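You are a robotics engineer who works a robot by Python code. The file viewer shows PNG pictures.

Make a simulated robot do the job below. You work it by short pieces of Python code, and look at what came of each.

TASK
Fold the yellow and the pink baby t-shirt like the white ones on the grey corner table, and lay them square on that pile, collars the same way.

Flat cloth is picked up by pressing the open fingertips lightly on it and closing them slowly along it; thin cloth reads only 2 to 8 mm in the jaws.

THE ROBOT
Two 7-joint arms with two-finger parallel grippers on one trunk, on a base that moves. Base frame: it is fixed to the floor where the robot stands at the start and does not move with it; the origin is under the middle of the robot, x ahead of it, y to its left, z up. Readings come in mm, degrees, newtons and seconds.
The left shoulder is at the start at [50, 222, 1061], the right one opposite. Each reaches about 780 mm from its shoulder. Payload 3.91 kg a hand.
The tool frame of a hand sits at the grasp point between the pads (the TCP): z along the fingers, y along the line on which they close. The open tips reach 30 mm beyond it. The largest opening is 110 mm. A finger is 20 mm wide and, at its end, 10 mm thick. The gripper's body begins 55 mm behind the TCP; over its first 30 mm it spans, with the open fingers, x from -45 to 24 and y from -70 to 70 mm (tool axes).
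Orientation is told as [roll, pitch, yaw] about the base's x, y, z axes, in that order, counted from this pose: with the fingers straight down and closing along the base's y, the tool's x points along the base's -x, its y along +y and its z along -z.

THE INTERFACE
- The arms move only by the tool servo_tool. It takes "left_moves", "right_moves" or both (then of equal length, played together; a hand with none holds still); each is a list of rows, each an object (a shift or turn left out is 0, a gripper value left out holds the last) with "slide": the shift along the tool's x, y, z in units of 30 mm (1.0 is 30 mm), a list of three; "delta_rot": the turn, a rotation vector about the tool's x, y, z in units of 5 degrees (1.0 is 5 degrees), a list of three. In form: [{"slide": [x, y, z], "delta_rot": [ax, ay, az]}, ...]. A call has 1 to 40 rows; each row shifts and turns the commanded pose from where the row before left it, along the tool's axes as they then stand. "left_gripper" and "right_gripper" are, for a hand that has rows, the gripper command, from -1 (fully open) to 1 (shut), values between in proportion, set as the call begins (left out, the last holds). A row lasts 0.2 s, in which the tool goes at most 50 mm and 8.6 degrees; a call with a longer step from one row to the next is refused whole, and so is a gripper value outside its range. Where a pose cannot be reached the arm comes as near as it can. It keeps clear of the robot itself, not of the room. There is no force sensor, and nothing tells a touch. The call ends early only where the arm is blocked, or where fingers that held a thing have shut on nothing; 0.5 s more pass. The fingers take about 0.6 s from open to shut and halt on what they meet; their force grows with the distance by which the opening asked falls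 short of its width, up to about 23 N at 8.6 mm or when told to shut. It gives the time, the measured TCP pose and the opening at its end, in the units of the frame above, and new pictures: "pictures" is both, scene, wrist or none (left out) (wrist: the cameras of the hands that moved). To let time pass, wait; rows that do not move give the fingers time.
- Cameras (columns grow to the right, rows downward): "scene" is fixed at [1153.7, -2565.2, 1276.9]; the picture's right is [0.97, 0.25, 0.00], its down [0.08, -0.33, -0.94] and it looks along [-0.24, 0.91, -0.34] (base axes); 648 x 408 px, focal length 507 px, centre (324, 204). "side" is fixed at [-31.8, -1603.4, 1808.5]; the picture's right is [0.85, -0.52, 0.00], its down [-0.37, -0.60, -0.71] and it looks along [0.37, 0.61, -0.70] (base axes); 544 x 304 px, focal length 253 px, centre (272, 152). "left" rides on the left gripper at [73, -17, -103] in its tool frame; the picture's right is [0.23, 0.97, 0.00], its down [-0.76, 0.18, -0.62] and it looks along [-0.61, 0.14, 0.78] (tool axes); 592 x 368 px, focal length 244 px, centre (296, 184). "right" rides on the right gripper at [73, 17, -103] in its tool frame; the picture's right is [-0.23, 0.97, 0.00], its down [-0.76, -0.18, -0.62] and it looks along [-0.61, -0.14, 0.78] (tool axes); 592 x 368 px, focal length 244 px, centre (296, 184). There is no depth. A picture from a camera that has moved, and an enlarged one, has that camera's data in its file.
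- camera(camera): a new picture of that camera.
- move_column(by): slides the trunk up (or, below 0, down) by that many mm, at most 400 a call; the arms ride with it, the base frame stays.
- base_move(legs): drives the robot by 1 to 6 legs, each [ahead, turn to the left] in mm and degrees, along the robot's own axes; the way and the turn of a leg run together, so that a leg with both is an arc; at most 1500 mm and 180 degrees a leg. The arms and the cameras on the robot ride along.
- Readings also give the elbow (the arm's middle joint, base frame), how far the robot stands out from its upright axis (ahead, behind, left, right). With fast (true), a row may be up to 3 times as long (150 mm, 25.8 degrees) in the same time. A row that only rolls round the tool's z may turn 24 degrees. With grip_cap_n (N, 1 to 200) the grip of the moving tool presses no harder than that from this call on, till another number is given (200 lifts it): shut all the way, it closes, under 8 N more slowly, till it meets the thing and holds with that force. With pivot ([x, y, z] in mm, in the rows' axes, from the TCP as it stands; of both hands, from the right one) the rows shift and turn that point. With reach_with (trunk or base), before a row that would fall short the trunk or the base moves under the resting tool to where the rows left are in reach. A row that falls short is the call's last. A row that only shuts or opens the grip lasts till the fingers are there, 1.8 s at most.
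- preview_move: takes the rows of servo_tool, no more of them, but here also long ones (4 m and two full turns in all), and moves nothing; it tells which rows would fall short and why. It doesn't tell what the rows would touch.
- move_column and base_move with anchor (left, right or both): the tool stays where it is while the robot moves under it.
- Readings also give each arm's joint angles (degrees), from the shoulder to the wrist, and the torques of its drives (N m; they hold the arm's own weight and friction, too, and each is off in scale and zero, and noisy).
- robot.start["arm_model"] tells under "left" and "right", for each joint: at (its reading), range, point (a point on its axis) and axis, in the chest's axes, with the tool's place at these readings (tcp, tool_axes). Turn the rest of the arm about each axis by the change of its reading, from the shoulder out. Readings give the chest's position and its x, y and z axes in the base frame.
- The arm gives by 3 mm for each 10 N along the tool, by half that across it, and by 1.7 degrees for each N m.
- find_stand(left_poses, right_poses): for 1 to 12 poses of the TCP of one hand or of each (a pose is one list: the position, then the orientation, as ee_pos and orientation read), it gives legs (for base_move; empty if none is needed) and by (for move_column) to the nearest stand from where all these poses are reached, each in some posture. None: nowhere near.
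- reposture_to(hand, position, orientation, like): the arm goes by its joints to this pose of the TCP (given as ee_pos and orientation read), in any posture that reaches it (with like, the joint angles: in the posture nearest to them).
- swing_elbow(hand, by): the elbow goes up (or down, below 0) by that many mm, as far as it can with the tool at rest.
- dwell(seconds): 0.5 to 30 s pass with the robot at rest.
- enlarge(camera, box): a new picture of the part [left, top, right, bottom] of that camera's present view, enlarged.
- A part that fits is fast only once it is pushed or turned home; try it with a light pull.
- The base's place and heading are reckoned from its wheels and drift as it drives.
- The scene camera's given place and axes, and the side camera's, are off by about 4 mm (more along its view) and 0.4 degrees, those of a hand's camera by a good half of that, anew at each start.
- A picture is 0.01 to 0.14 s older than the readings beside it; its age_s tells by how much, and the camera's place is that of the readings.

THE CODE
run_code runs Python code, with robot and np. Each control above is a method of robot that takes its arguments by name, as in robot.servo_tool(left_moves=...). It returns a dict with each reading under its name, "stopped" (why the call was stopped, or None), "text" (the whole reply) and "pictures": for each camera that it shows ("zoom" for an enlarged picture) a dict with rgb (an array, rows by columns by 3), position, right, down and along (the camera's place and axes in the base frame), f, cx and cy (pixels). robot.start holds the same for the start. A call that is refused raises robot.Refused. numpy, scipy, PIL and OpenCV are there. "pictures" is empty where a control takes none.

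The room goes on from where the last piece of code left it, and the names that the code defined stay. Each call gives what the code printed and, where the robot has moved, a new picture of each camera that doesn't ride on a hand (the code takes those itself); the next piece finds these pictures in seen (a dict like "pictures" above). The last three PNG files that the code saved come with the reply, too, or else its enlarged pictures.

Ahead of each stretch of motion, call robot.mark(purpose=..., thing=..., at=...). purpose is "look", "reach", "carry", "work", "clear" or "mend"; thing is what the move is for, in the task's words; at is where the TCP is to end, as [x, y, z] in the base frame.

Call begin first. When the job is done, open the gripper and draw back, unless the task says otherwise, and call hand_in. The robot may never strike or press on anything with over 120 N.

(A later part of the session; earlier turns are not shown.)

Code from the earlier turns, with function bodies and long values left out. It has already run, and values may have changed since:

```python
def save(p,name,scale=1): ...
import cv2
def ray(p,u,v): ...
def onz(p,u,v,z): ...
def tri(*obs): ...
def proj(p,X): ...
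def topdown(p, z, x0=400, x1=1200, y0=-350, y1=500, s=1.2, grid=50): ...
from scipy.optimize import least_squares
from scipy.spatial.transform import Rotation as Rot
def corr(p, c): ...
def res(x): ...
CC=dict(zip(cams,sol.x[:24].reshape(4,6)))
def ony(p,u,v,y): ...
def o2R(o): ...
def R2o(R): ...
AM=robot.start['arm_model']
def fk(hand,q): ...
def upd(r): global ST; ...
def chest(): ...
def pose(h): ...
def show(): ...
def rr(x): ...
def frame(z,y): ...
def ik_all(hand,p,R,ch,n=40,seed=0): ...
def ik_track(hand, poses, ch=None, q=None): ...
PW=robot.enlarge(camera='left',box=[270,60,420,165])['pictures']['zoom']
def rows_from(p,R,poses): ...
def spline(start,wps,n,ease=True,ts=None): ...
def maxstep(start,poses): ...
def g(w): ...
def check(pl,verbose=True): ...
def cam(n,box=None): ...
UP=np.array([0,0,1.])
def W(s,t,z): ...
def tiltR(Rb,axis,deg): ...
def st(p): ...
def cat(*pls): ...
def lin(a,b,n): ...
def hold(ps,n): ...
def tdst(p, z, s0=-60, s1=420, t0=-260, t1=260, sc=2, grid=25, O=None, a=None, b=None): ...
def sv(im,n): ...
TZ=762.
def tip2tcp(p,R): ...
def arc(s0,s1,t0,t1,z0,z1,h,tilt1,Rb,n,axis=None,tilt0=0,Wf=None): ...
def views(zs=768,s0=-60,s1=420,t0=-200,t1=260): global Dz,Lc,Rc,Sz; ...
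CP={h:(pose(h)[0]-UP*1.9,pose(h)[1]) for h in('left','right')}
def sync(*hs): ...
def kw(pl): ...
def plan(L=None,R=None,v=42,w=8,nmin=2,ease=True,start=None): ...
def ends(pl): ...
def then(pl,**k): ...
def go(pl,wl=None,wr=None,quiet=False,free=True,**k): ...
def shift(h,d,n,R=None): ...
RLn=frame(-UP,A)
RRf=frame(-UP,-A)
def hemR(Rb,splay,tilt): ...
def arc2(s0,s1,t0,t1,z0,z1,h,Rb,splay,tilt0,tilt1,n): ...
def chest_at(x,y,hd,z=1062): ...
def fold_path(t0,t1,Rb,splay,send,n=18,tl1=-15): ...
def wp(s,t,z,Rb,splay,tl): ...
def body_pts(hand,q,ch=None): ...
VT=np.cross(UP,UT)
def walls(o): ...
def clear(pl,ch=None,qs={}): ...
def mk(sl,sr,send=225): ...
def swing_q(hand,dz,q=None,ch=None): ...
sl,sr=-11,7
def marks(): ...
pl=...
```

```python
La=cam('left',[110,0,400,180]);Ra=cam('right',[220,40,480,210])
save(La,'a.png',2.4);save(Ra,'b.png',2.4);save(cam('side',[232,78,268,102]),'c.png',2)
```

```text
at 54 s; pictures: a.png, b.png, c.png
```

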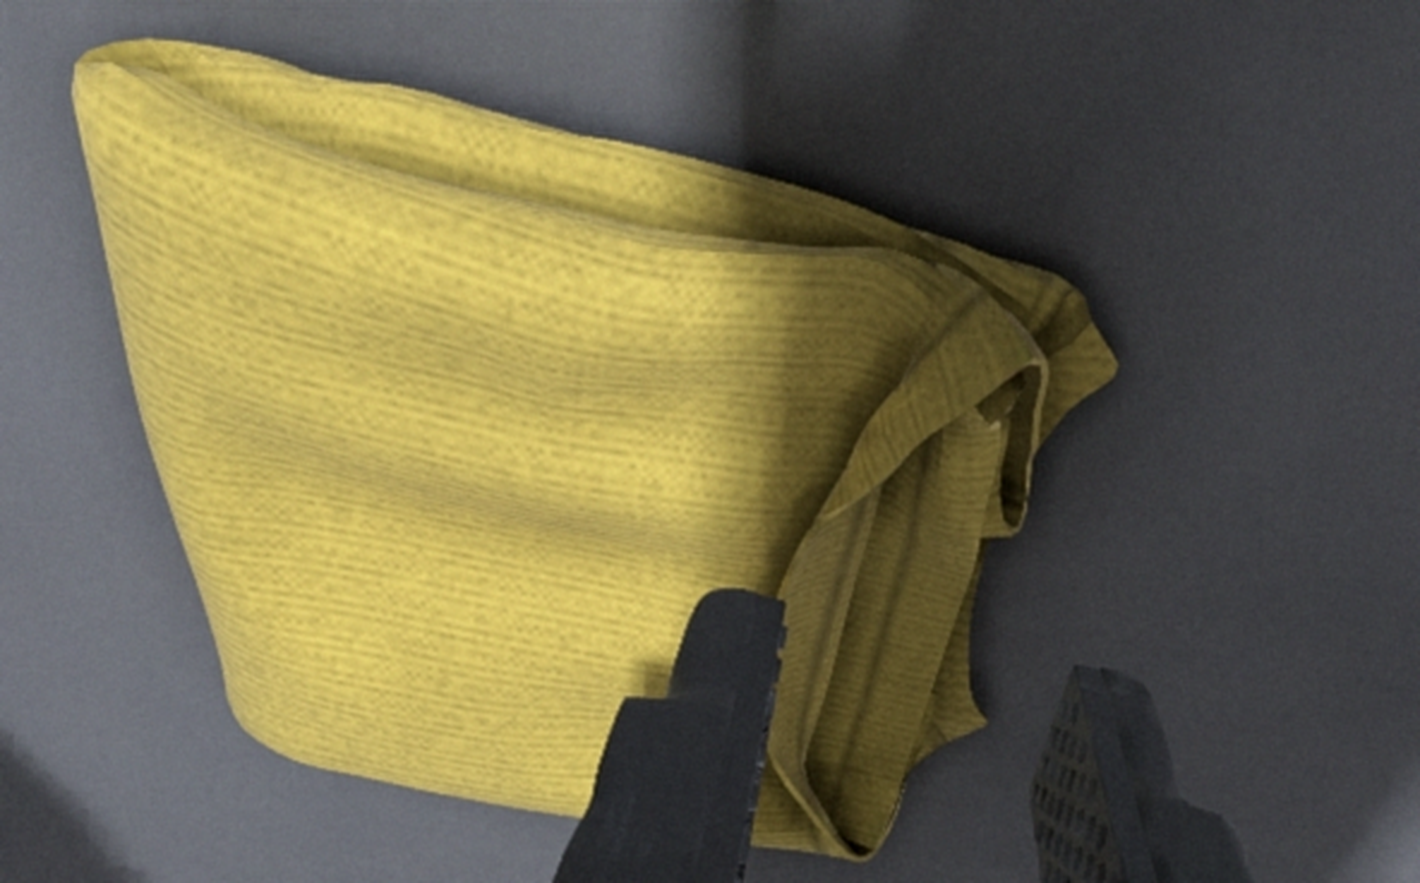

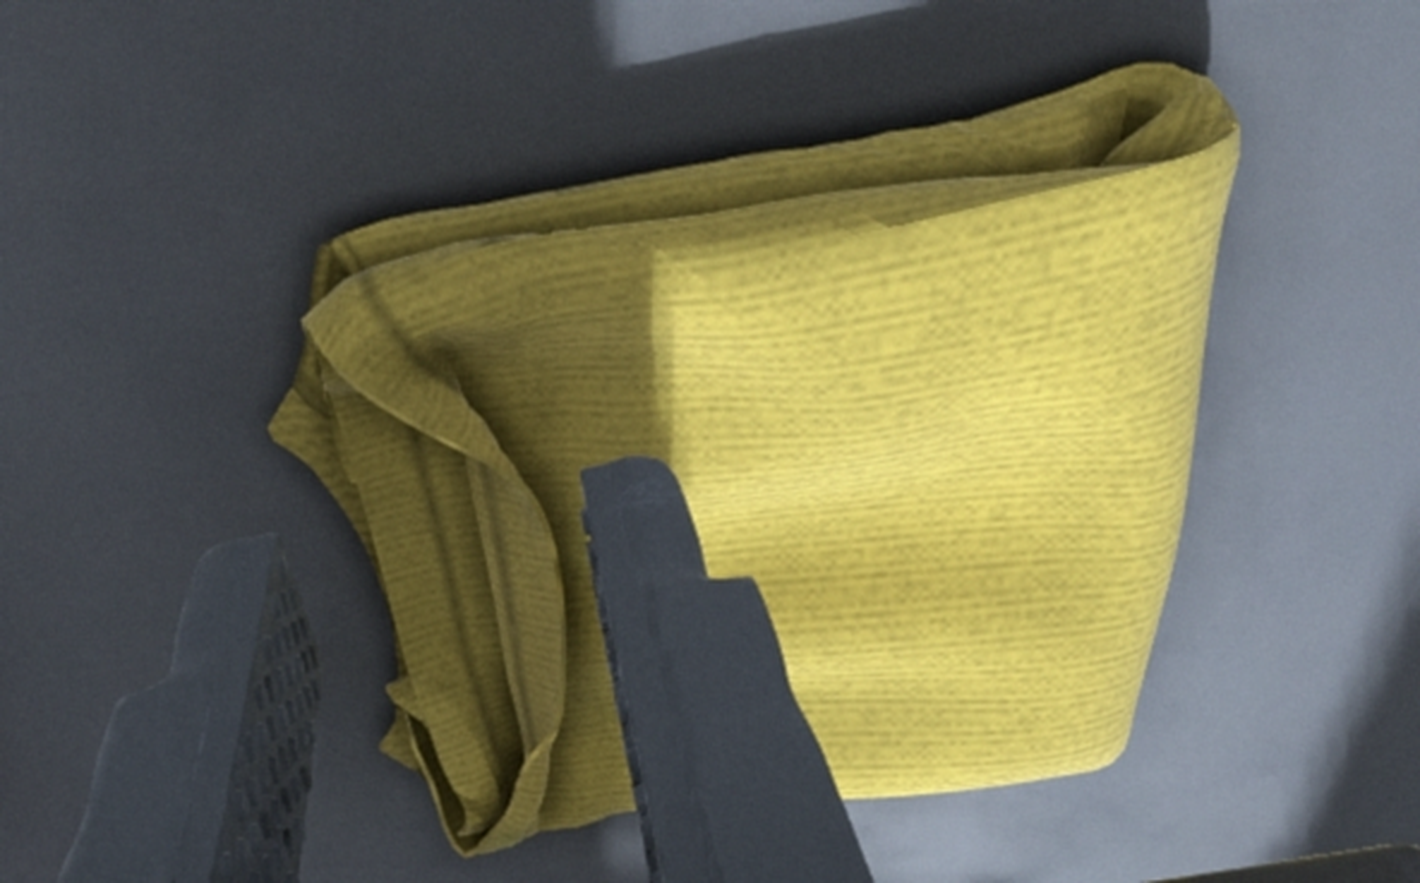

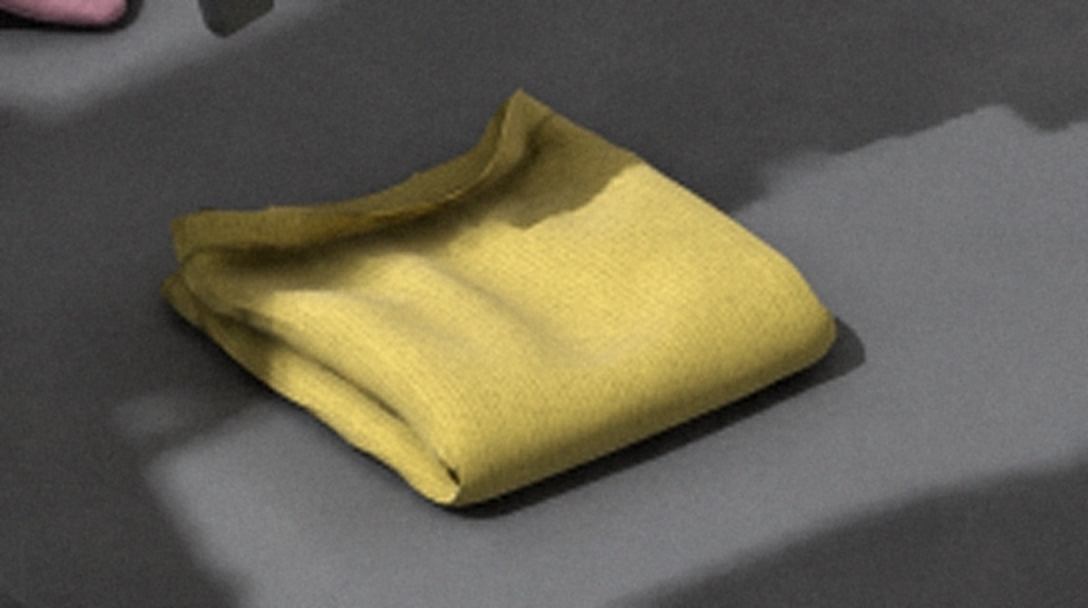

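```python
def tri2(*o):
    X,e=tri(*o);return X,st(X),e
print('near nose corner',st(onz(La,74/2.4,85/2.4,778)),'far nose corner',st(onz(Ra,1238/2.4,130/2.4,778)))
print('neck near',tri2((La,1118/2.4,368/2.4),(Ra,380/2.4,745/2.4)),'neck far',tri2((La,987/2.4,722/2.4),(Ra,268/2.4,428/2.4)))
print('hem far corner',tri2((La,865/2.4,858/2.4),(Ra,303/2.4,322/2.4)),'hem near corner',tri2((La,1040/2.4,360/2.4),(Ra,468/2.4,856/2.4)))
print('nose mid',st(onz(La,140/2.4,400/2.4,780)),st(onz(Ra,1195/2.4,430/2.4,780)))
print('far side',st(onz(Ra,700/2.4,165/2.4,767)),'near side',st(onz(La,600/2.4,140/2.4,767)))
RPARK=frame([0.1,0,-1],-VT)
pl=plan(L=[wp(170,-25,TZ+105,RLn,-6,8),wp(114,8,TZ+45,RLn,0,15)],R=[wp(90,110,TZ+150,RRf,4,3),(np.array([760,-300,960.]),tiltR(RRf,UP,20))],v=40)
check(pl);print(np.round(clear(pl)))
```

```text
near nose corner [107.7 -56.1] far nose corner [107.7  67.7]
neck near (array([638.7,  62.5, 765.3]), array([283.3, -48.6]), [0.2, 0.2]) neck far (array([728.6,  75.6, 765.2]), array([283.6,  42.2]), [0.4, 0.4])
hem far corner (array([761.6,  58.5, 789.9]), array([262. ,  72.5]), [1.6, 1.6]) hem near corner (array([629.9,  40.3, 796.6]), array([262.6, -60.5]), [0.8, 0.8])
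nose mid [105.6  -4.2] [106.8  14.2]
far side [191.8  76.7] near side [186.4 -64.3]
rows 12 every row is in reach
left end q [  97.   -7. -108.   68.  103.  -90.   88.] elbow [ 659.  118. 1089.] max elbow y 289.0 min elbow z 1089.0 err 0.0
right end q [ 112.   42. -107.   85.  -74.   90.    5.] elbow [ 508. -440. 1144.] max elbow y -222.0 min elbow z 1125.0 err 0.0
arm gap 27.0 at 10 left/far wall [106. 184.] table 101.0
[65. 70. 74. 76. 78. 81. 77. 54. 36. 27. 27. 33.]
at 54 s; pictures: scene, side
```

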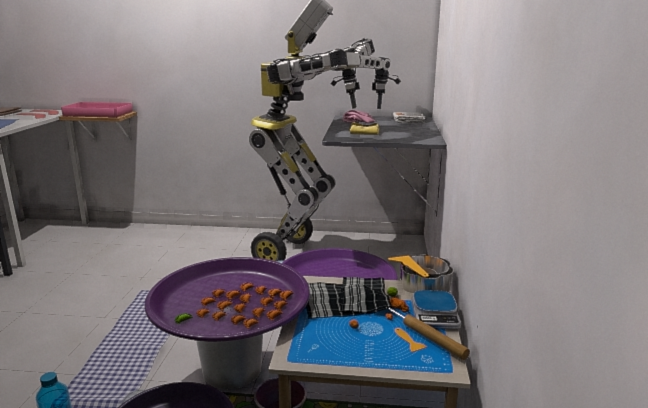

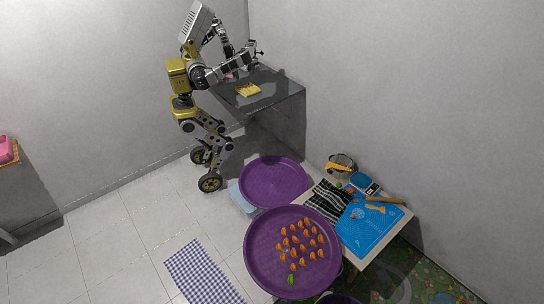

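```python
im=topdown(corr(PW,CC['L']),798,750,1080,200,520,3,0)
gray=im.astype(int).min(2);m=((gray>135)|((im[...,0].astype(int)-im[...,2])>60)).astype(np.uint8)
n,lab,stt,cen=cv2.connectedComponentsWithStats(m);k=lab[int((1080-890)*3),int((520-345)*3)]
cnt=max(cv2.findContours((lab==k).astype(np.uint8),cv2.RETR_EXTERNAL,cv2.CHAIN_APPROX_NONE)[0],key=len)[:,0]
PILE=np.stack([1080-cnt[:,1]/3,520-cnt[:,0]/3],1)
rect=cv2.minAreaRect(PILE.astype(np.float32));print(rect,'centroid',1080-cen[k][1]/3,520-cen[k][0]/3,'area',stt[k][4]/9)
E=np.array([np.cos(np.radians(14)),np.sin(np.radians(14)),0]);F=np.cross(UP,E)
e=PILE@E[:2];f=PILE@F[:2];print(e.min(),e.max(),f.min(),f.max())
P0=E*e.min()+F*(f.min()+f.max())/2;print(P0)
def WP(e,f,z): return P0+E*e+F*f+UP*z
def ef(p): d=np.array(p)-P0;return np.array([d@E,d@F,p[2]]).round(1)
RP=frame(-UP,-E);print('camera side',RP[:,0]@F,R2o(RP))
def wpp(e,f,z,tl,yaw=0,lean=0):
    R=tiltR(tiltR(tiltR(RP,F,-tl),E,lean),UP,yaw);return (tip2tcp(WP(e,f,z),R),R)
print(wpp(0,0,0,50)[1][:,2]@E)
p2=then({'left':pl['left']},L=[wp(116,6,TZ+5,RLn,0,15)])
p2=then(p2,L=[wp(135,6,TZ+60,RLn,0,15),wp(190,6,TZ+150,RLn,0,5),wp(250,15,TZ+205,RLn,0,0)])
p2=then(p2,L=[wpp(20,-150,985,15,-50),wpp(120,0,975,35)])
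p2=then(p2,L=[wpp(110,0,930,40),wpp(60,0,870,45),wpp(30,0,818,50)])
o=ik_track('left',p2['left'])
for x in o[11::3]+[o[-1]]: print(x[0].round(),x[1].round(),round(x[2],1),np.round(walls(body_pts('left',x[0]))))
```

```text
((897.7088012695312, 345.1289367675781), (175.08975219726562, 158.0543670654297), 14.203927993774414) centroid 896.0181190548061 346.2448262784344 area 23926.11111111111
866.9868508346156 1042.2036966060684 38.88025420887161 196.83631540738116
[812.72113643 324.10049247   0.        ]
camera side -1.0 [  0.   0. 104.]
0.7660444431189781
[  97.   -7. -108.   68.  103.  -90.   88.] [ 659.  118. 1089.] 0.0 [142. 341.]
[  96.   -5. -109.   71.  102.  -88.   90.] [ 662.  129. 1086.] 0.0 [142. 343.]
[ 108.   13. -101.   93.  107.  -90.   92.] [ 663.  225. 1147.] 0.0 [142. 337.]
[114.  31. -95. 104. 112. -93.  88.] [ 636.  318. 1167.] 0.0 [ 76. 334.]
[114.  37. -96. 100. 109. -92.  89.] [ 627.  344. 1161.] 0.0 [ 49. 290.]
[114.  43. -98.  92. 106. -89.  91.] [ 615.  370. 1152.] 0.0 [ 21. 230.]
[113.  48. -99.  84. 103. -86.  96.] [ 603.  391. 1143.] 0.0 [ -2. 162.]
[ 114.   55. -101.   84.   93.  -79.  110.] [ 581.  419. 1134.] 0.0 [-32. 124.]
[ 114.   60. -104.   86.   83.  -74.  126.] [ 562.  440. 1124.] 0.0 [-56. 109.]
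[ 114.   64. -105.   87.   75.  -72.  137.] [ 551.  450. 1117.] 0.0 [-67. 102.]
[ 106.   73. -110.  107.   54.  -62.  156.] [ 516.  477. 1083.] 0.0 [-99. 149.]
[ 56.  79. -74. 120.  25. -62. 172.] [ 481.  491. 1024.] 0.1 [-118.  202.]
[ 56.  79. -74. 120.  25. -62. 172.] [ 481.  491. 1024.] 0.1 [-118.  202.]
at 54 s; pictures: none, as the robot has not moved
```

```python
keys={'pick':wp(116,6,TZ+5,RLn,0,15),'lift':wp(250,15,TZ+205,RLn,0,0),'start':wpp(125,0,965,35),'end':wpp(30,0,818,45)}
for z in (1062,1150,1235):
    ch=chest_at(297.6,0,-7.8,z);print('trunk',z)
    for n,(p,R) in keys.items():
        sols=ik_all('left',p,R,ch,n=50,seed=1)
        sols=[s for s in sols if s[0][5]<0]
        rows=[]
        for q,el in sols:
            b=body_pts('left',q,ch);rows.append((round(walls(b)[0]),q.round().astype(int).tolist(),el.round().astype(int).tolist()))
        rows.sort(key=lambda r:r[2][2])
        print(' ',n,len(rows))
        for r in rows[::max(1,len(rows)//5)]+rows[-1:]: print('    ',r)
```

```text
trunk 1062
  pick 49
     (142, [66, -7, -73, 67, 59, -113, 84], [638, 122, 950])
     (142, [81, -5, -94, 67, 83, -98, 89], [659, 127, 1015])
     (142, [85, -6, -100, 67, 89, -94, 89], [661, 124, 1034])
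     (142, [91, -7, -109, 67, 98, -88, 89], [660, 118, 1060])
     (142, [97, -10, -118, 67, 108, -82, 87], [655, 107, 1087])
     (142, [101, -12, -125, 67, 116, -77, 85], [648, 96, 1107])
     (142, [106, -16, -133, 67, 127, -71, 82], [635, 79, 1128])
  lift 50
     (98, [90, 28, -66, 104, 96, -113, 93], [663, 299, 1071])
     (82, [102, 31, -81, 104, 104, -102, 91], [652, 314, 1122])
     (77, [109, 32, -89, 104, 108, -97, 89], [643, 317, 1148])
     (77, [121, 30, -104, 104, 116, -87, 85], [624, 315, 1195])
     (82, [128, 28, -113, 104, 122, -80, 82], [609, 308, 1224])
     (98, [139, 23, -126, 104, 132, -72, 75], [583, 287, 1265])
  start 49
     (25, [56, 38, -10, 86, 28, -104, 110], [607, 365, 946])
     (-64, [92, 63, -78, 86, 66, -79, 134], [561, 448, 1073])
     (-66, [108, 64, -99, 86, 73, -73, 136], [555, 449, 1104])
     (-64, [118, 62, -113, 86, 77, -68, 138], [551, 447, 1127])
     (-60, [125, 60, -124, 86, 81, -64, 138], [549, 443, 1146])
     (-47, [136, 55, -143, 86, 90, -55, 139], [545, 428, 1183])
     (-42, [139, 53, -147, 86, 92, -53, 139], [545, 423, 1192])
  end 49
     (-47, [9, 45, -2, 118, 22, -82, 130], [456, 416, 858])
     (-115, [65, 79, -81, 118, 34, -62, 167], [487, 489, 1032])
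     (-114, [81, 79, -98, 118, 34, -61, 170], [491, 489, 1047])
     (-113, [89, 79, -107, 118, 34, -60, 172], [494, 488, 1055])
     (-113, [89, 79, -107, 118, 34, -60, 172], [494, 488, 1055])
     (-113, [89, 79, -107, 118, 34, -60, 172], [494, 488, 1055])
     (-113, [89, 79, -107, 118, 34, -60, 172], [494, 488, 1055])
trunk 1150
  pick 49
     (142, [58, -9, -76, 58, 51, -103, 79], [617, 115, 1001])
     (142, [69, -8, -95, 58, 72, -93, 84], [639, 116, 1045])
     (142, [74, -9, -102, 58, 80, -88, 86], [645, 112, 1065])
     (142, [78, -10, -109, 58, 87, -84, 86], [647, 107, 1081])
     (142, [83, -12, -119, 58, 98, -78, 86], [648, 96, 1106])
     (142, [89, -16, -130, 58, 112, -71, 84], [643, 79, 1133])
     (142, [92, -19, -137, 58, 120, -67, 82], [637, 67, 1146])
  lift 50
     (88, [77, 30, -67, 109, 84, -109, 92], [655, 308, 1097])
     (75, [92, 33, -85, 109, 93, -95, 92], [655, 321, 1161])
     (75, [104, 32, -100, 109, 101, -84, 91], [649, 320, 1211])
     (79, [110, 31, -106, 109, 105, -79, 89], [644, 316, 1235])
     (87, [118, 29, -116, 109, 110, -72, 87], [635, 306, 1268])
     (142, [138, 13, -142, 109, 135, -51, 72], [591, 241, 1357])
  start 49
     (6, [43, 41, -11, 88, 29, -93, 115], [571, 379, 995])
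     (-70, [84, 65, -83, 88, 62, -67, 140], [554, 454, 1138])
     (-70, [95, 65, -98, 88, 65, -63, 142], [554, 453, 1160])
     (-67, [106, 64, -113, 88, 69, -58, 144], [555, 450, 1184])
     (-61, [116, 61, -127, 88, 73, -54, 146], [557, 445, 1207])
     (-48, [125, 56, -143, 88, 79, -46, 148], [561, 432, 1238])
     (-42, [128, 54, -147, 88, 81, -44, 149], [562, 426, 1248])
  end 50
     (-62, [3, 49, -12, 110, 15, -66, 140], [436, 428, 952])
     (-103, [39, 72, -66, 110, 20, -57, 172], [490, 478, 1069])
     (-103, [39, 72, -66, 110, 20, -57, 172], [490, 478, 1069])
     (-103, [39, 72, -66, 110, 20, -57, 172], [490, 478, 1069])
     (-103, [39, 72, -66, 110, 20, -57, 172], [490, 478, 1069])
     (-70, [105, 63, -147, 110, 18, -48, -157], [554, 453, 1172])
trunk 1235
  pick 49
     (142, [53, -15, -79, 39, 46, -89, 73], [589, 88, 1067])
     (142, [60, -15, -97, 39, 66, -83, 76], [605, 87, 1090])
     (142, [62, -15, -102, 39, 71, -82, 77], [609, 85, 1097])
     (142, [65, -16, -110, 39, 80, -78, 78], [613, 81, 1109])
     (142, [68, -17, -117, 39, 88, -75, 78], [616, 76, 1120])
     (142, [74, -21, -136, 39, 108, -68, 77], [616, 59, 1144])
     (142, [75, -23, -142, 39, 115, -66, 76], [614, 52, 1151])
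  lift 50
     (82, [64, 30, -68, 108, 71, -104, 88], [636, 311, 1124])
     (75, [85, 33, -93, 108, 84, -86, 92], [654, 321, 1210])
     (82, [95, 31, -106, 108, 90, -76, 92], [657, 315, 1255])
     (88, [101, 30, -112, 108, 94, -72, 92], [657, 308, 1277])
     (101, [108, 27, -120, 108, 99, -65, 91], [655, 295, 1308])
     (142, [126, 11, -144, 108, 123, -42, 80], [629, 224, 1394])
  start 49
     (-29, [37, 48, -25, 86, 35, -76, 125], [543, 410, 1083])
     (-65, [75, 64, -86, 86, 56, -57, 145], [557, 449, 1197])
     (-62, [88, 63, -104, 86, 59, -52, 149], [563, 447, 1224])
     (-58, [97, 62, -117, 86, 62, -48, 152], [568, 443, 1244])
     (-47, [106, 58, -132, 86, 66, -42, 156], [576, 433, 1270])
     (-32, [114, 53, -145, 86, 70, -36, 159], [584, 420, 1295])
     (-29, [115, 52, -147, 86, 71, -35, 160], [586, 416, 1300])
  end 49
     (-35, [0, 41, -15, 98, 6, -53, 140], [424, 399, 1006])
     (-81, [22, 61, -55, 98, 8, -50, 172], [482, 454, 1093])
     (-81, [22, 61, -55, 98, 8, -50, 172], [482, 454, 1093])
     (-81, [22, 61, -55, 98, 8, -50, 172], [482, 454, 1093])
     (-81, [22, 61, -55, 98, 8, -50, 172], [482, 454, 1093])
     (-81, [22, 61, -55, 98, 8, -50, 172], [482, 454, 1093])
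     (-28, [89, 53, -147, 98, 6, -45, -138], [595, 417, 1216])
at 54 s; pictures: none, as the robot has not moved
```

```python
def ik_j3(hand,p,R,ch,j3,q0):
    lo,hi=np.array(AM[hand]['range']).T;pl_=ch[1].T@(np.array(p)-ch[0]);Rl=ch[1].T@R;q0=np.clip(np.array(q0,float),lo+.1,hi-.1)
    def f(q):
        P,Q,_=fk(hand,q);return np.r_[P-pl_,200*Rot.from_matrix(Q@Rl.T).as_rotvec(),2*(q[2]-j3)]
    s=least_squares(f,q0,bounds=(lo,hi),max_nfev=80);return s.x,np.linalg.norm(s.fun)
def rep(hand,n,p,R,ch,j3,q0):
    q,e=ik_j3(hand,p,R,ch,j3,q0);b=body_pts(hand,q,ch)
    print('   ',n,'err',round(e),q.round().astype(int),'elbow',(ch[1]@fk(hand,q)[2][3]+ch[0]).round(),'walls',np.round(walls(b)),'lowest',round((b[:16,2]-b[:16,3]).min()));return q
for hd,x in((8,290),(15,280),(22,275)):
  for z in (1062,1150):
    ch=chest_at(x,0,hd,z);print('up: heading',hd,z)
    for n in('start','end'): rep('left',n,*keys[n],ch,-143,[130,30,-143,90,100,-50,130])
for z in (1062,1150,1235):
    ch=chest_at(297.6,0,-7.8,z);print('down',z)
    for j3 in(0,25):
        for n in('start','end'): rep('left',n,*keys[n],ch,j3,[40,30,j3,90,20,-90,110])
```

```text
up: heading 8 1062
    start err 0 [ 124   23 -143   64  116  -45  126] elbow [ 532.  365. 1203.] walls [14. 97.] lowest 1002
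    end err 25 [ 114   41 -138   99   56  -39  172] elbow [ 499.  442. 1142.] walls [-67. 198.] lowest 948
up: heading 8 1150
    start err 0 [ 115   24 -143   66  105  -37  135] elbow [ 548.  373. 1252.] walls [ 9. 97.] lowest 1090
    end err 40 [  99   39 -135   89   51  -34  172] elbow [ 523.  433. 1175.] walls [-55. 188.] lowest 956
up: heading 15 1062
    start err 0 [ 116    9 -143   45  129  -47  114] elbow [ 525.  331. 1179.] walls [47. 97.] lowest 1002
    end err 20 [ 112   26 -140   88   63  -33  172] elbow [ 491.  408. 1150.] walls [-35. 197.] lowest 945
up: heading 15 1150
    start err 0 [ 109   10 -143   49  121  -38  121] elbow [ 536.  339. 1229.] walls [40. 97.] lowest 1090
    end err 32 [  98   23 -137   78   58  -30  172] elbow [ 512.  402. 1174.] walls [-25. 190.] lowest 951
up: heading 22 1062
    start err 1 [ 101  -10 -143    8  141  -60   97] elbow [ 529.  275. 1104.] walls [101.  98.] lowest 1002
    end err 13 [ 110   12 -141   79   68  -28  172] elbow [ 479.  378. 1149.] walls [ -6. 198.] lowest 940
up: heading 22 1150
    start err 0 [  99   -6 -143   23  135  -46  105] elbow [ 526.  297. 1179.] walls [80. 97.] lowest 1090
    end err 22 [  96   10 -140   69   62  -26  172] elbow [ 497.  373. 1168.] walls [  1. 195.] lowest 945
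down 1062
    start err 0 [  55   30    0   86   16 -108  102] elbow [619. 330. 931.] walls [61. 97.] lowest 871
    end err 0 [  9  43   0 118  21 -83 127] elbow [456. 407. 849.] walls [-38. 202.] lowest 789
    start err 0 [  60    7   25   86  -18 -107   76] elbow [646. 221. 933.] walls [101.  97.] lowest 873
    end err 0 [ 18   1  25 118  -3 -90  83] elbow [489. 211. 785.] walls [112. 202.] lowest 725
down 1150
    start err 0 [ 42  31   0  88  19 -97 106] elbow [581. 340. 973.] walls [45. 97.] lowest 913
    end err 0 [  1  34   0 110  11 -69 124] elbow [423. 375. 904.] walls [-12. 202.] lowest 844
    start err 0 [ 47   7  25  88 -11 -98  80] elbow [610. 226. 963.] walls [101.  97.] lowest 903
    end err 0 [  9  -1  25 110  -1 -73  85] elbow [440. 208. 858.] walls [112. 202.] lowest 798
down 1235
    start err 0 [ 32  30   0  86  17 -85 107] elbow [ 549.  339. 1026.] walls [43. 97.] lowest 966
    end err 0 [ -2  26   0  98   4 -55 121] elbow [406. 341. 967.] walls [ 20. 202.] lowest 907
    start err 0 [ 37   7  25  86  -7 -87  83] elbow [ 574.  230. 1011.] walls [101.  97.] lowest 951
    end err 0 [  4  -2  25  98   0 -56  86] elbow [417. 208. 939.] walls [112. 202.] lowest 879
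at 54 s; pictures: none, as the robot has not moved
```

```python
pl=plan(L=[wp(170,-25,TZ+105,RLn,-6,8),wp(114,6,TZ+45,RLn,0,17)],R=[wp(80,110,TZ+150,RRf,4,3),(np.array([735,-360,960.]),tiltR(RRf,UP,35))],v=42)
check(pl);clear(pl)
robot.mark(purpose='reach',thing='folded yellow t-shirt',at=W(108,6,798).round().tolist())
go(pl,wl=50)
La=cam('left');save(La,'a.png',2);sv(tdst(La,780,50,300,-100,120,3),'b.png')
```

```text
rows 13 every row is in reach
left end q [  96.   -9. -109.   66.  104.  -92.   88.] elbow [ 656.  110. 1088.] max elbow y 290.0 min elbow z 1088.0 err 0.0
right end q [ 113.   52. -107.   88.  -76.   92.  -16.] elbow [ 470. -472. 1134.] max elbow y -224.0 min elbow z 1126.0 err 0.0
arm gap 66.0 at 9 left/far wall [105. 184.] table 99.0
left [ 718.2 -105.6  834.8] [17.2, 0.2, 8.3] w 50.4 off [ 0.3  0.5 -0.9] [0.2 0.2 0.2] elbow [656.0, 110.0, 1087.0] q [96.1, -8.9, -108.7, 65.4, 103.6, -92.1, 87.6]
right [ 735.5 -360.5  960.4] [-0.1, 0.1, -136.8] w 34.5 off [ 0.5 -0.5  0.4] [ 0.1 -0.   0.1] elbow [470.0, -473.0, 1133.0] q [112.6, 52.0, -106.0, 88.3, -76.3, 92.4, -16.4]
t 57.1 chest [297.7, 0.2, 1062.1]
at 57 s; pictures: scene, side, a.png, b.png
```

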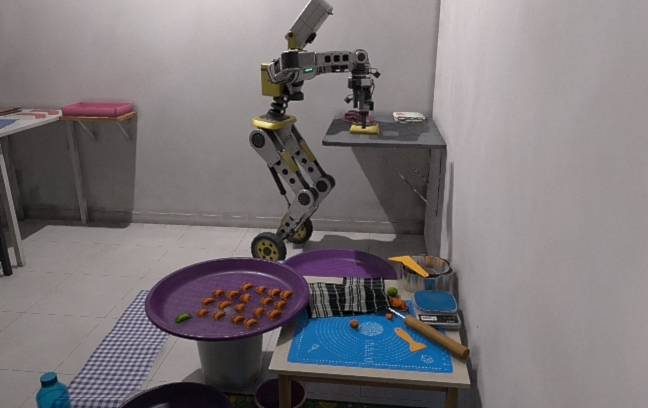

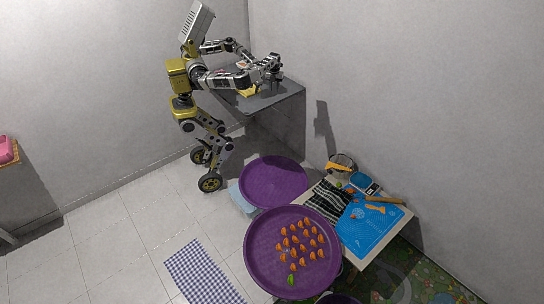

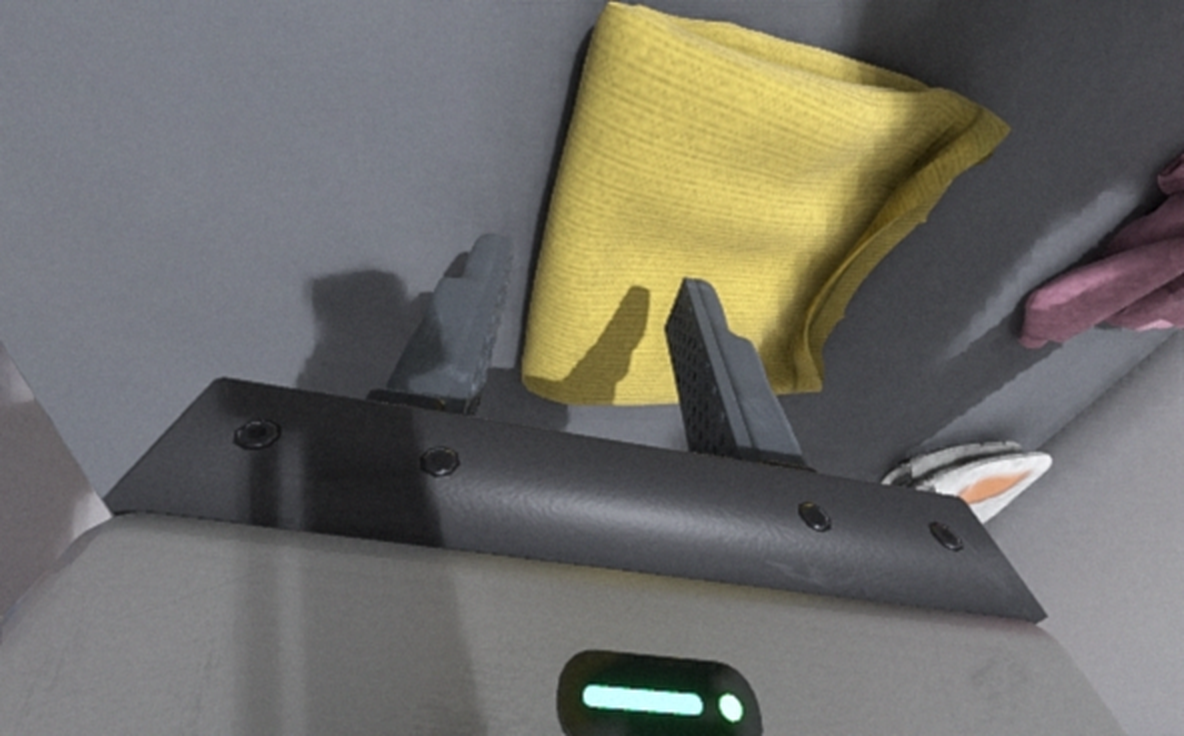

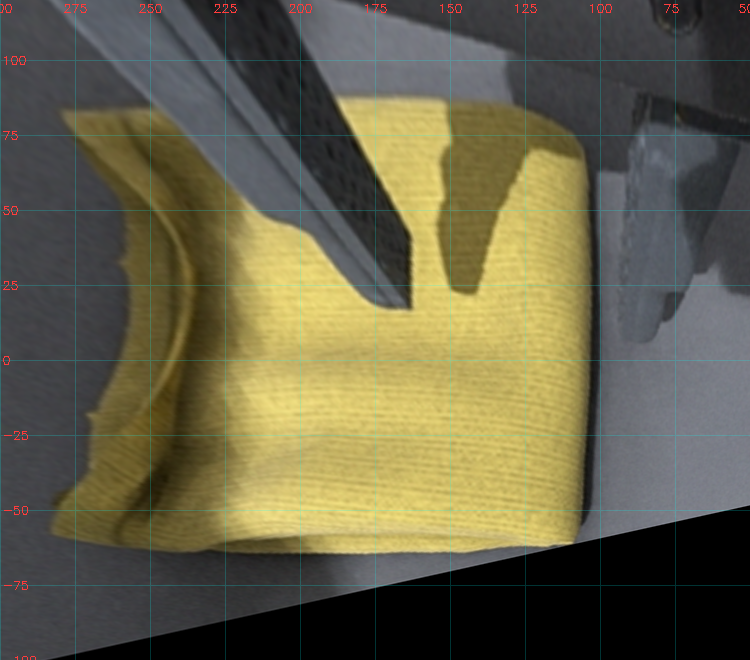

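```python
pl=plan(L=[wp(115,5,TZ+16,RLn,0,13)],v=14)
pl=then(pl,L=[wp(115,5,TZ+6,RLn,0,13)],v=5,ease=False)
go(pl,free=False)
La=cam('left',[130,20,470,230]);save(La,'a.png',2);save(cam('scene',[335,112,395,147]),'b.png',2)
```

```text
left [ 716.7 -103.6  797.9] [13.1, -0.3, 8.3] w 50.4 off [ 0.2 -0.3  0.7] [ 0.1 -0.3  0.2] elbow [661.0, 121.0, 1072.0] q [93.4, -6.5, -111.1, 69.4, 100.8, -84.3, 89.7]
t 58.4 chest [297.6, 0.1, 1062.0]
at 59 s; pictures: scene, side, a.png, b.png
```

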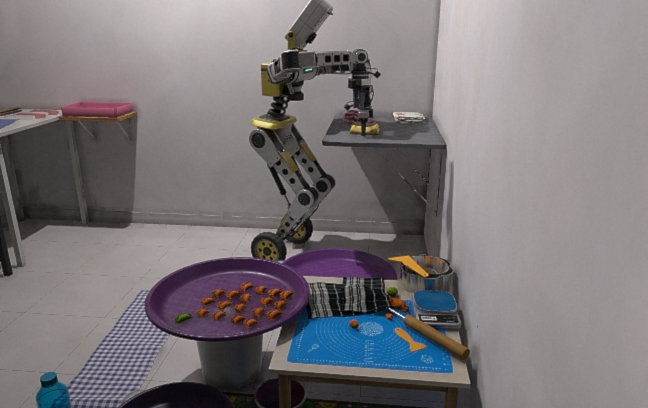

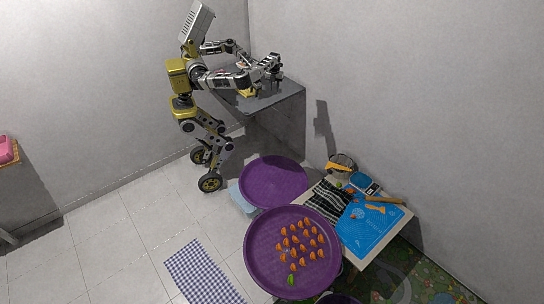

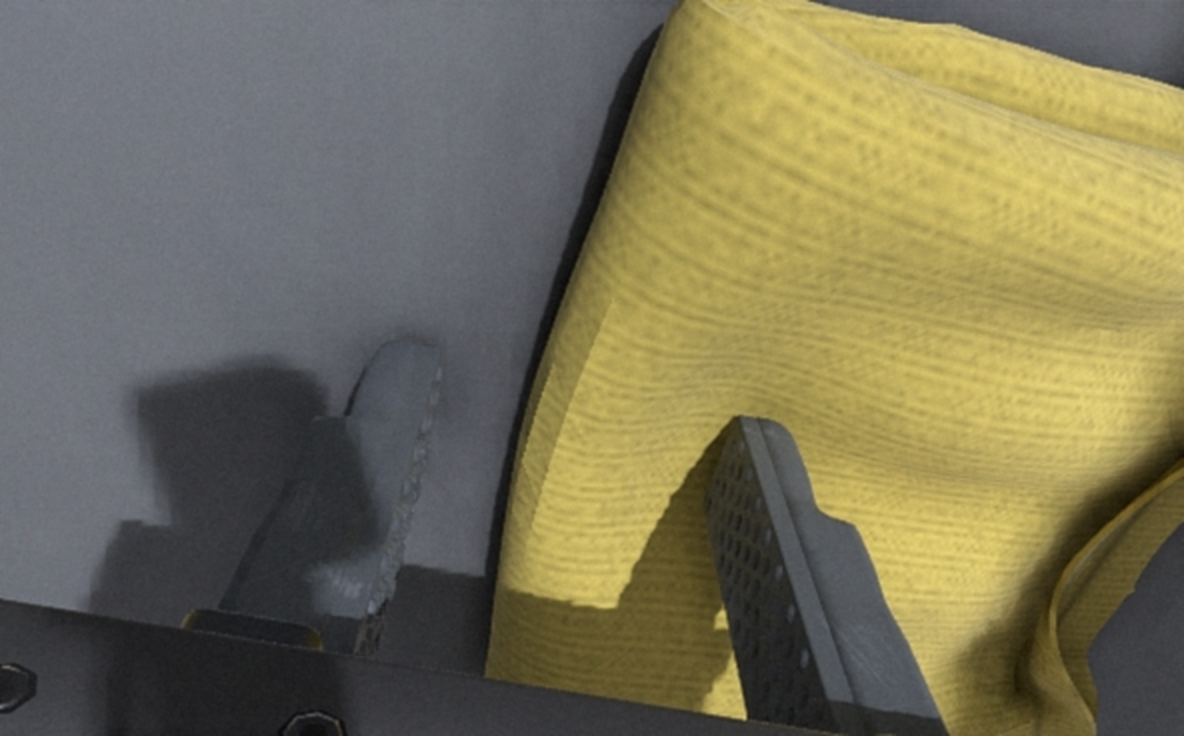

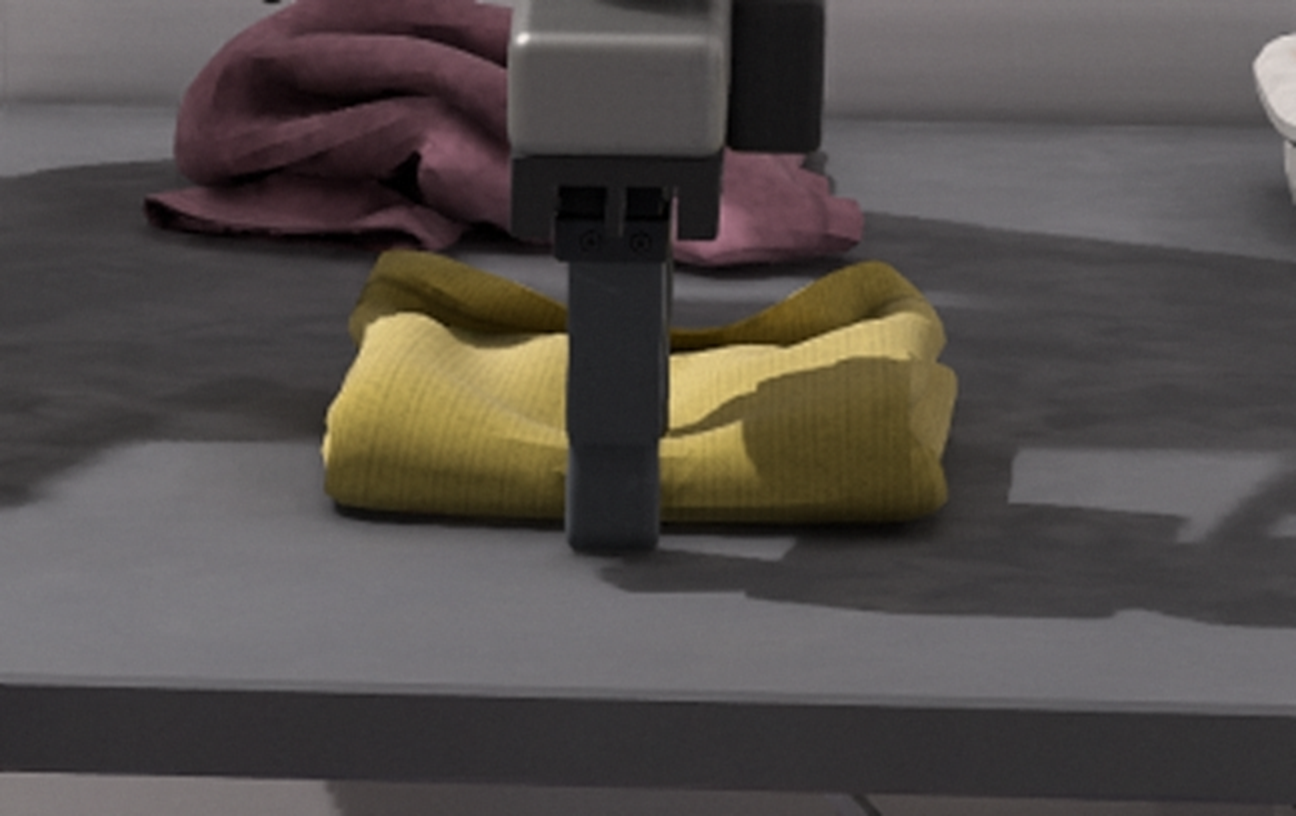

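```python
pl={'left':hold(lin(CP['left'],wp(131,5,TZ+2.5,RLn,0,18),14),1)}
go(pl,wl=0,grip_cap_n=7,free=False)
La=cam('left',[130,20,470,230]);save(La,'a.png',2);save(cam('scene',[335,112,395,147]),'b.png',2)
```

```text
left [715.1 -90.4 795.2] [17.9, -0.2, 8.1] w 8.1 off [ 0.5 -0.5  2.2] [-0.1 -0.2 -0. ] elbow [660.0, 117.0, 1070.0] q [93.0, -7.4, -112.4, 68.2, 101.2, -88.1, 89.0]
t 64.1 chest [297.4, 0.1, 1062.0]
at 65 s; pictures: scene, side, a.png, b.png
```

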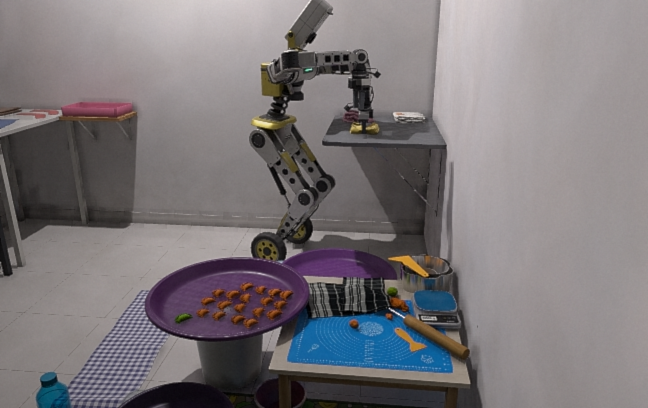

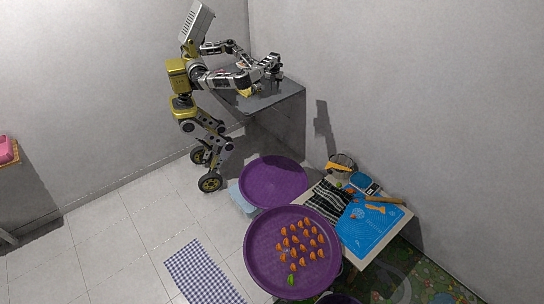

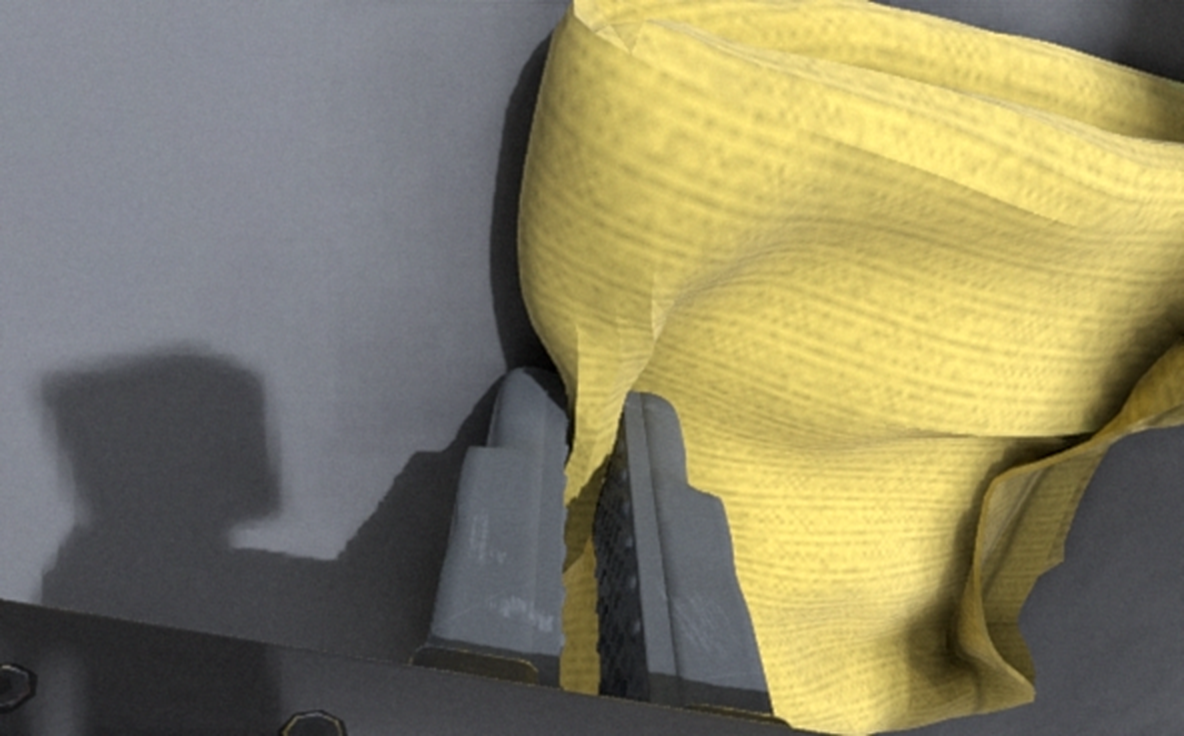

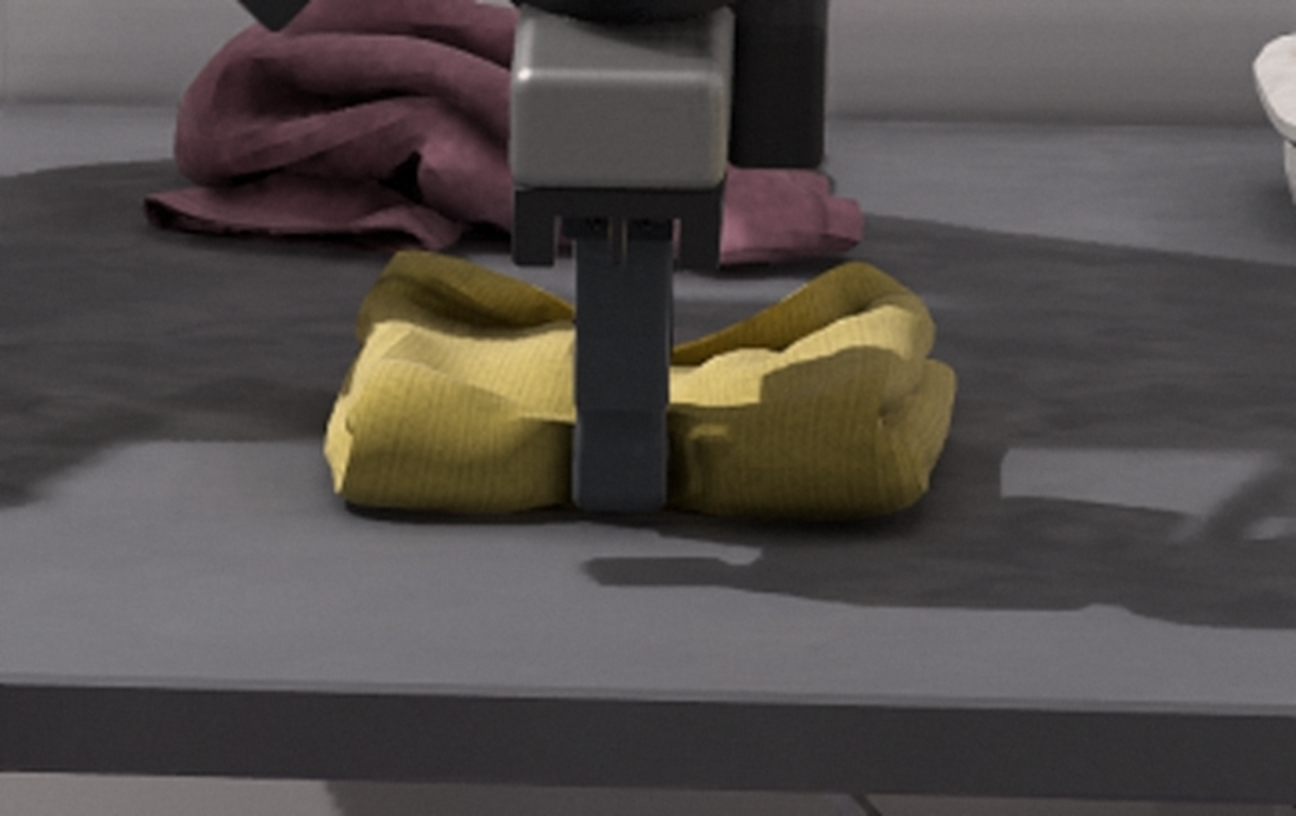

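```python
pl=plan(L=[wp(136,5,TZ+35,RLn,0,19),wp(170,5,TZ+100,RLn,0,18),wp(225,5,TZ+142,RLn,0,10)],v=22)
check(pl);clear(pl)
robot.mark(purpose='carry',thing='folded yellow t-shirt',at=WP(10,0,840).round().tolist())
go(pl,grip_cap_n=15)
La=cam('left');save(La,'a.png',2);save(cam('scene',[325,85,415,145]),'b.png',2);save(cam('side',[215,55,285,105]),'c.png',2)
```

```text
rows 12 every row is in reach
left end q [ 110.   20. -102.   99.  108.  -92.   92.] elbow [ 657.  257. 1155.] max elbow y 257.0 min elbow z 1074.0 err 0.0
arm gap 111.0 at 1 left/far wall [139. 320.] table 64.0
left [701.2   6.6 934.3] [9.8, -0.2, 7.9] w 4.8 off [ 0.4 -0.6  0.8] [-0.2 -0.2 -0.2] elbow [657.0, 257.0, 1158.0] q [110.4, 19.5, -102.9, 99.3, 108.3, -91.3, 92.0]
t 70.6 chest [297.7, -0.0, 1062.2]
at 71 s; pictures: scene, side, a.png, b.png, c.png
```

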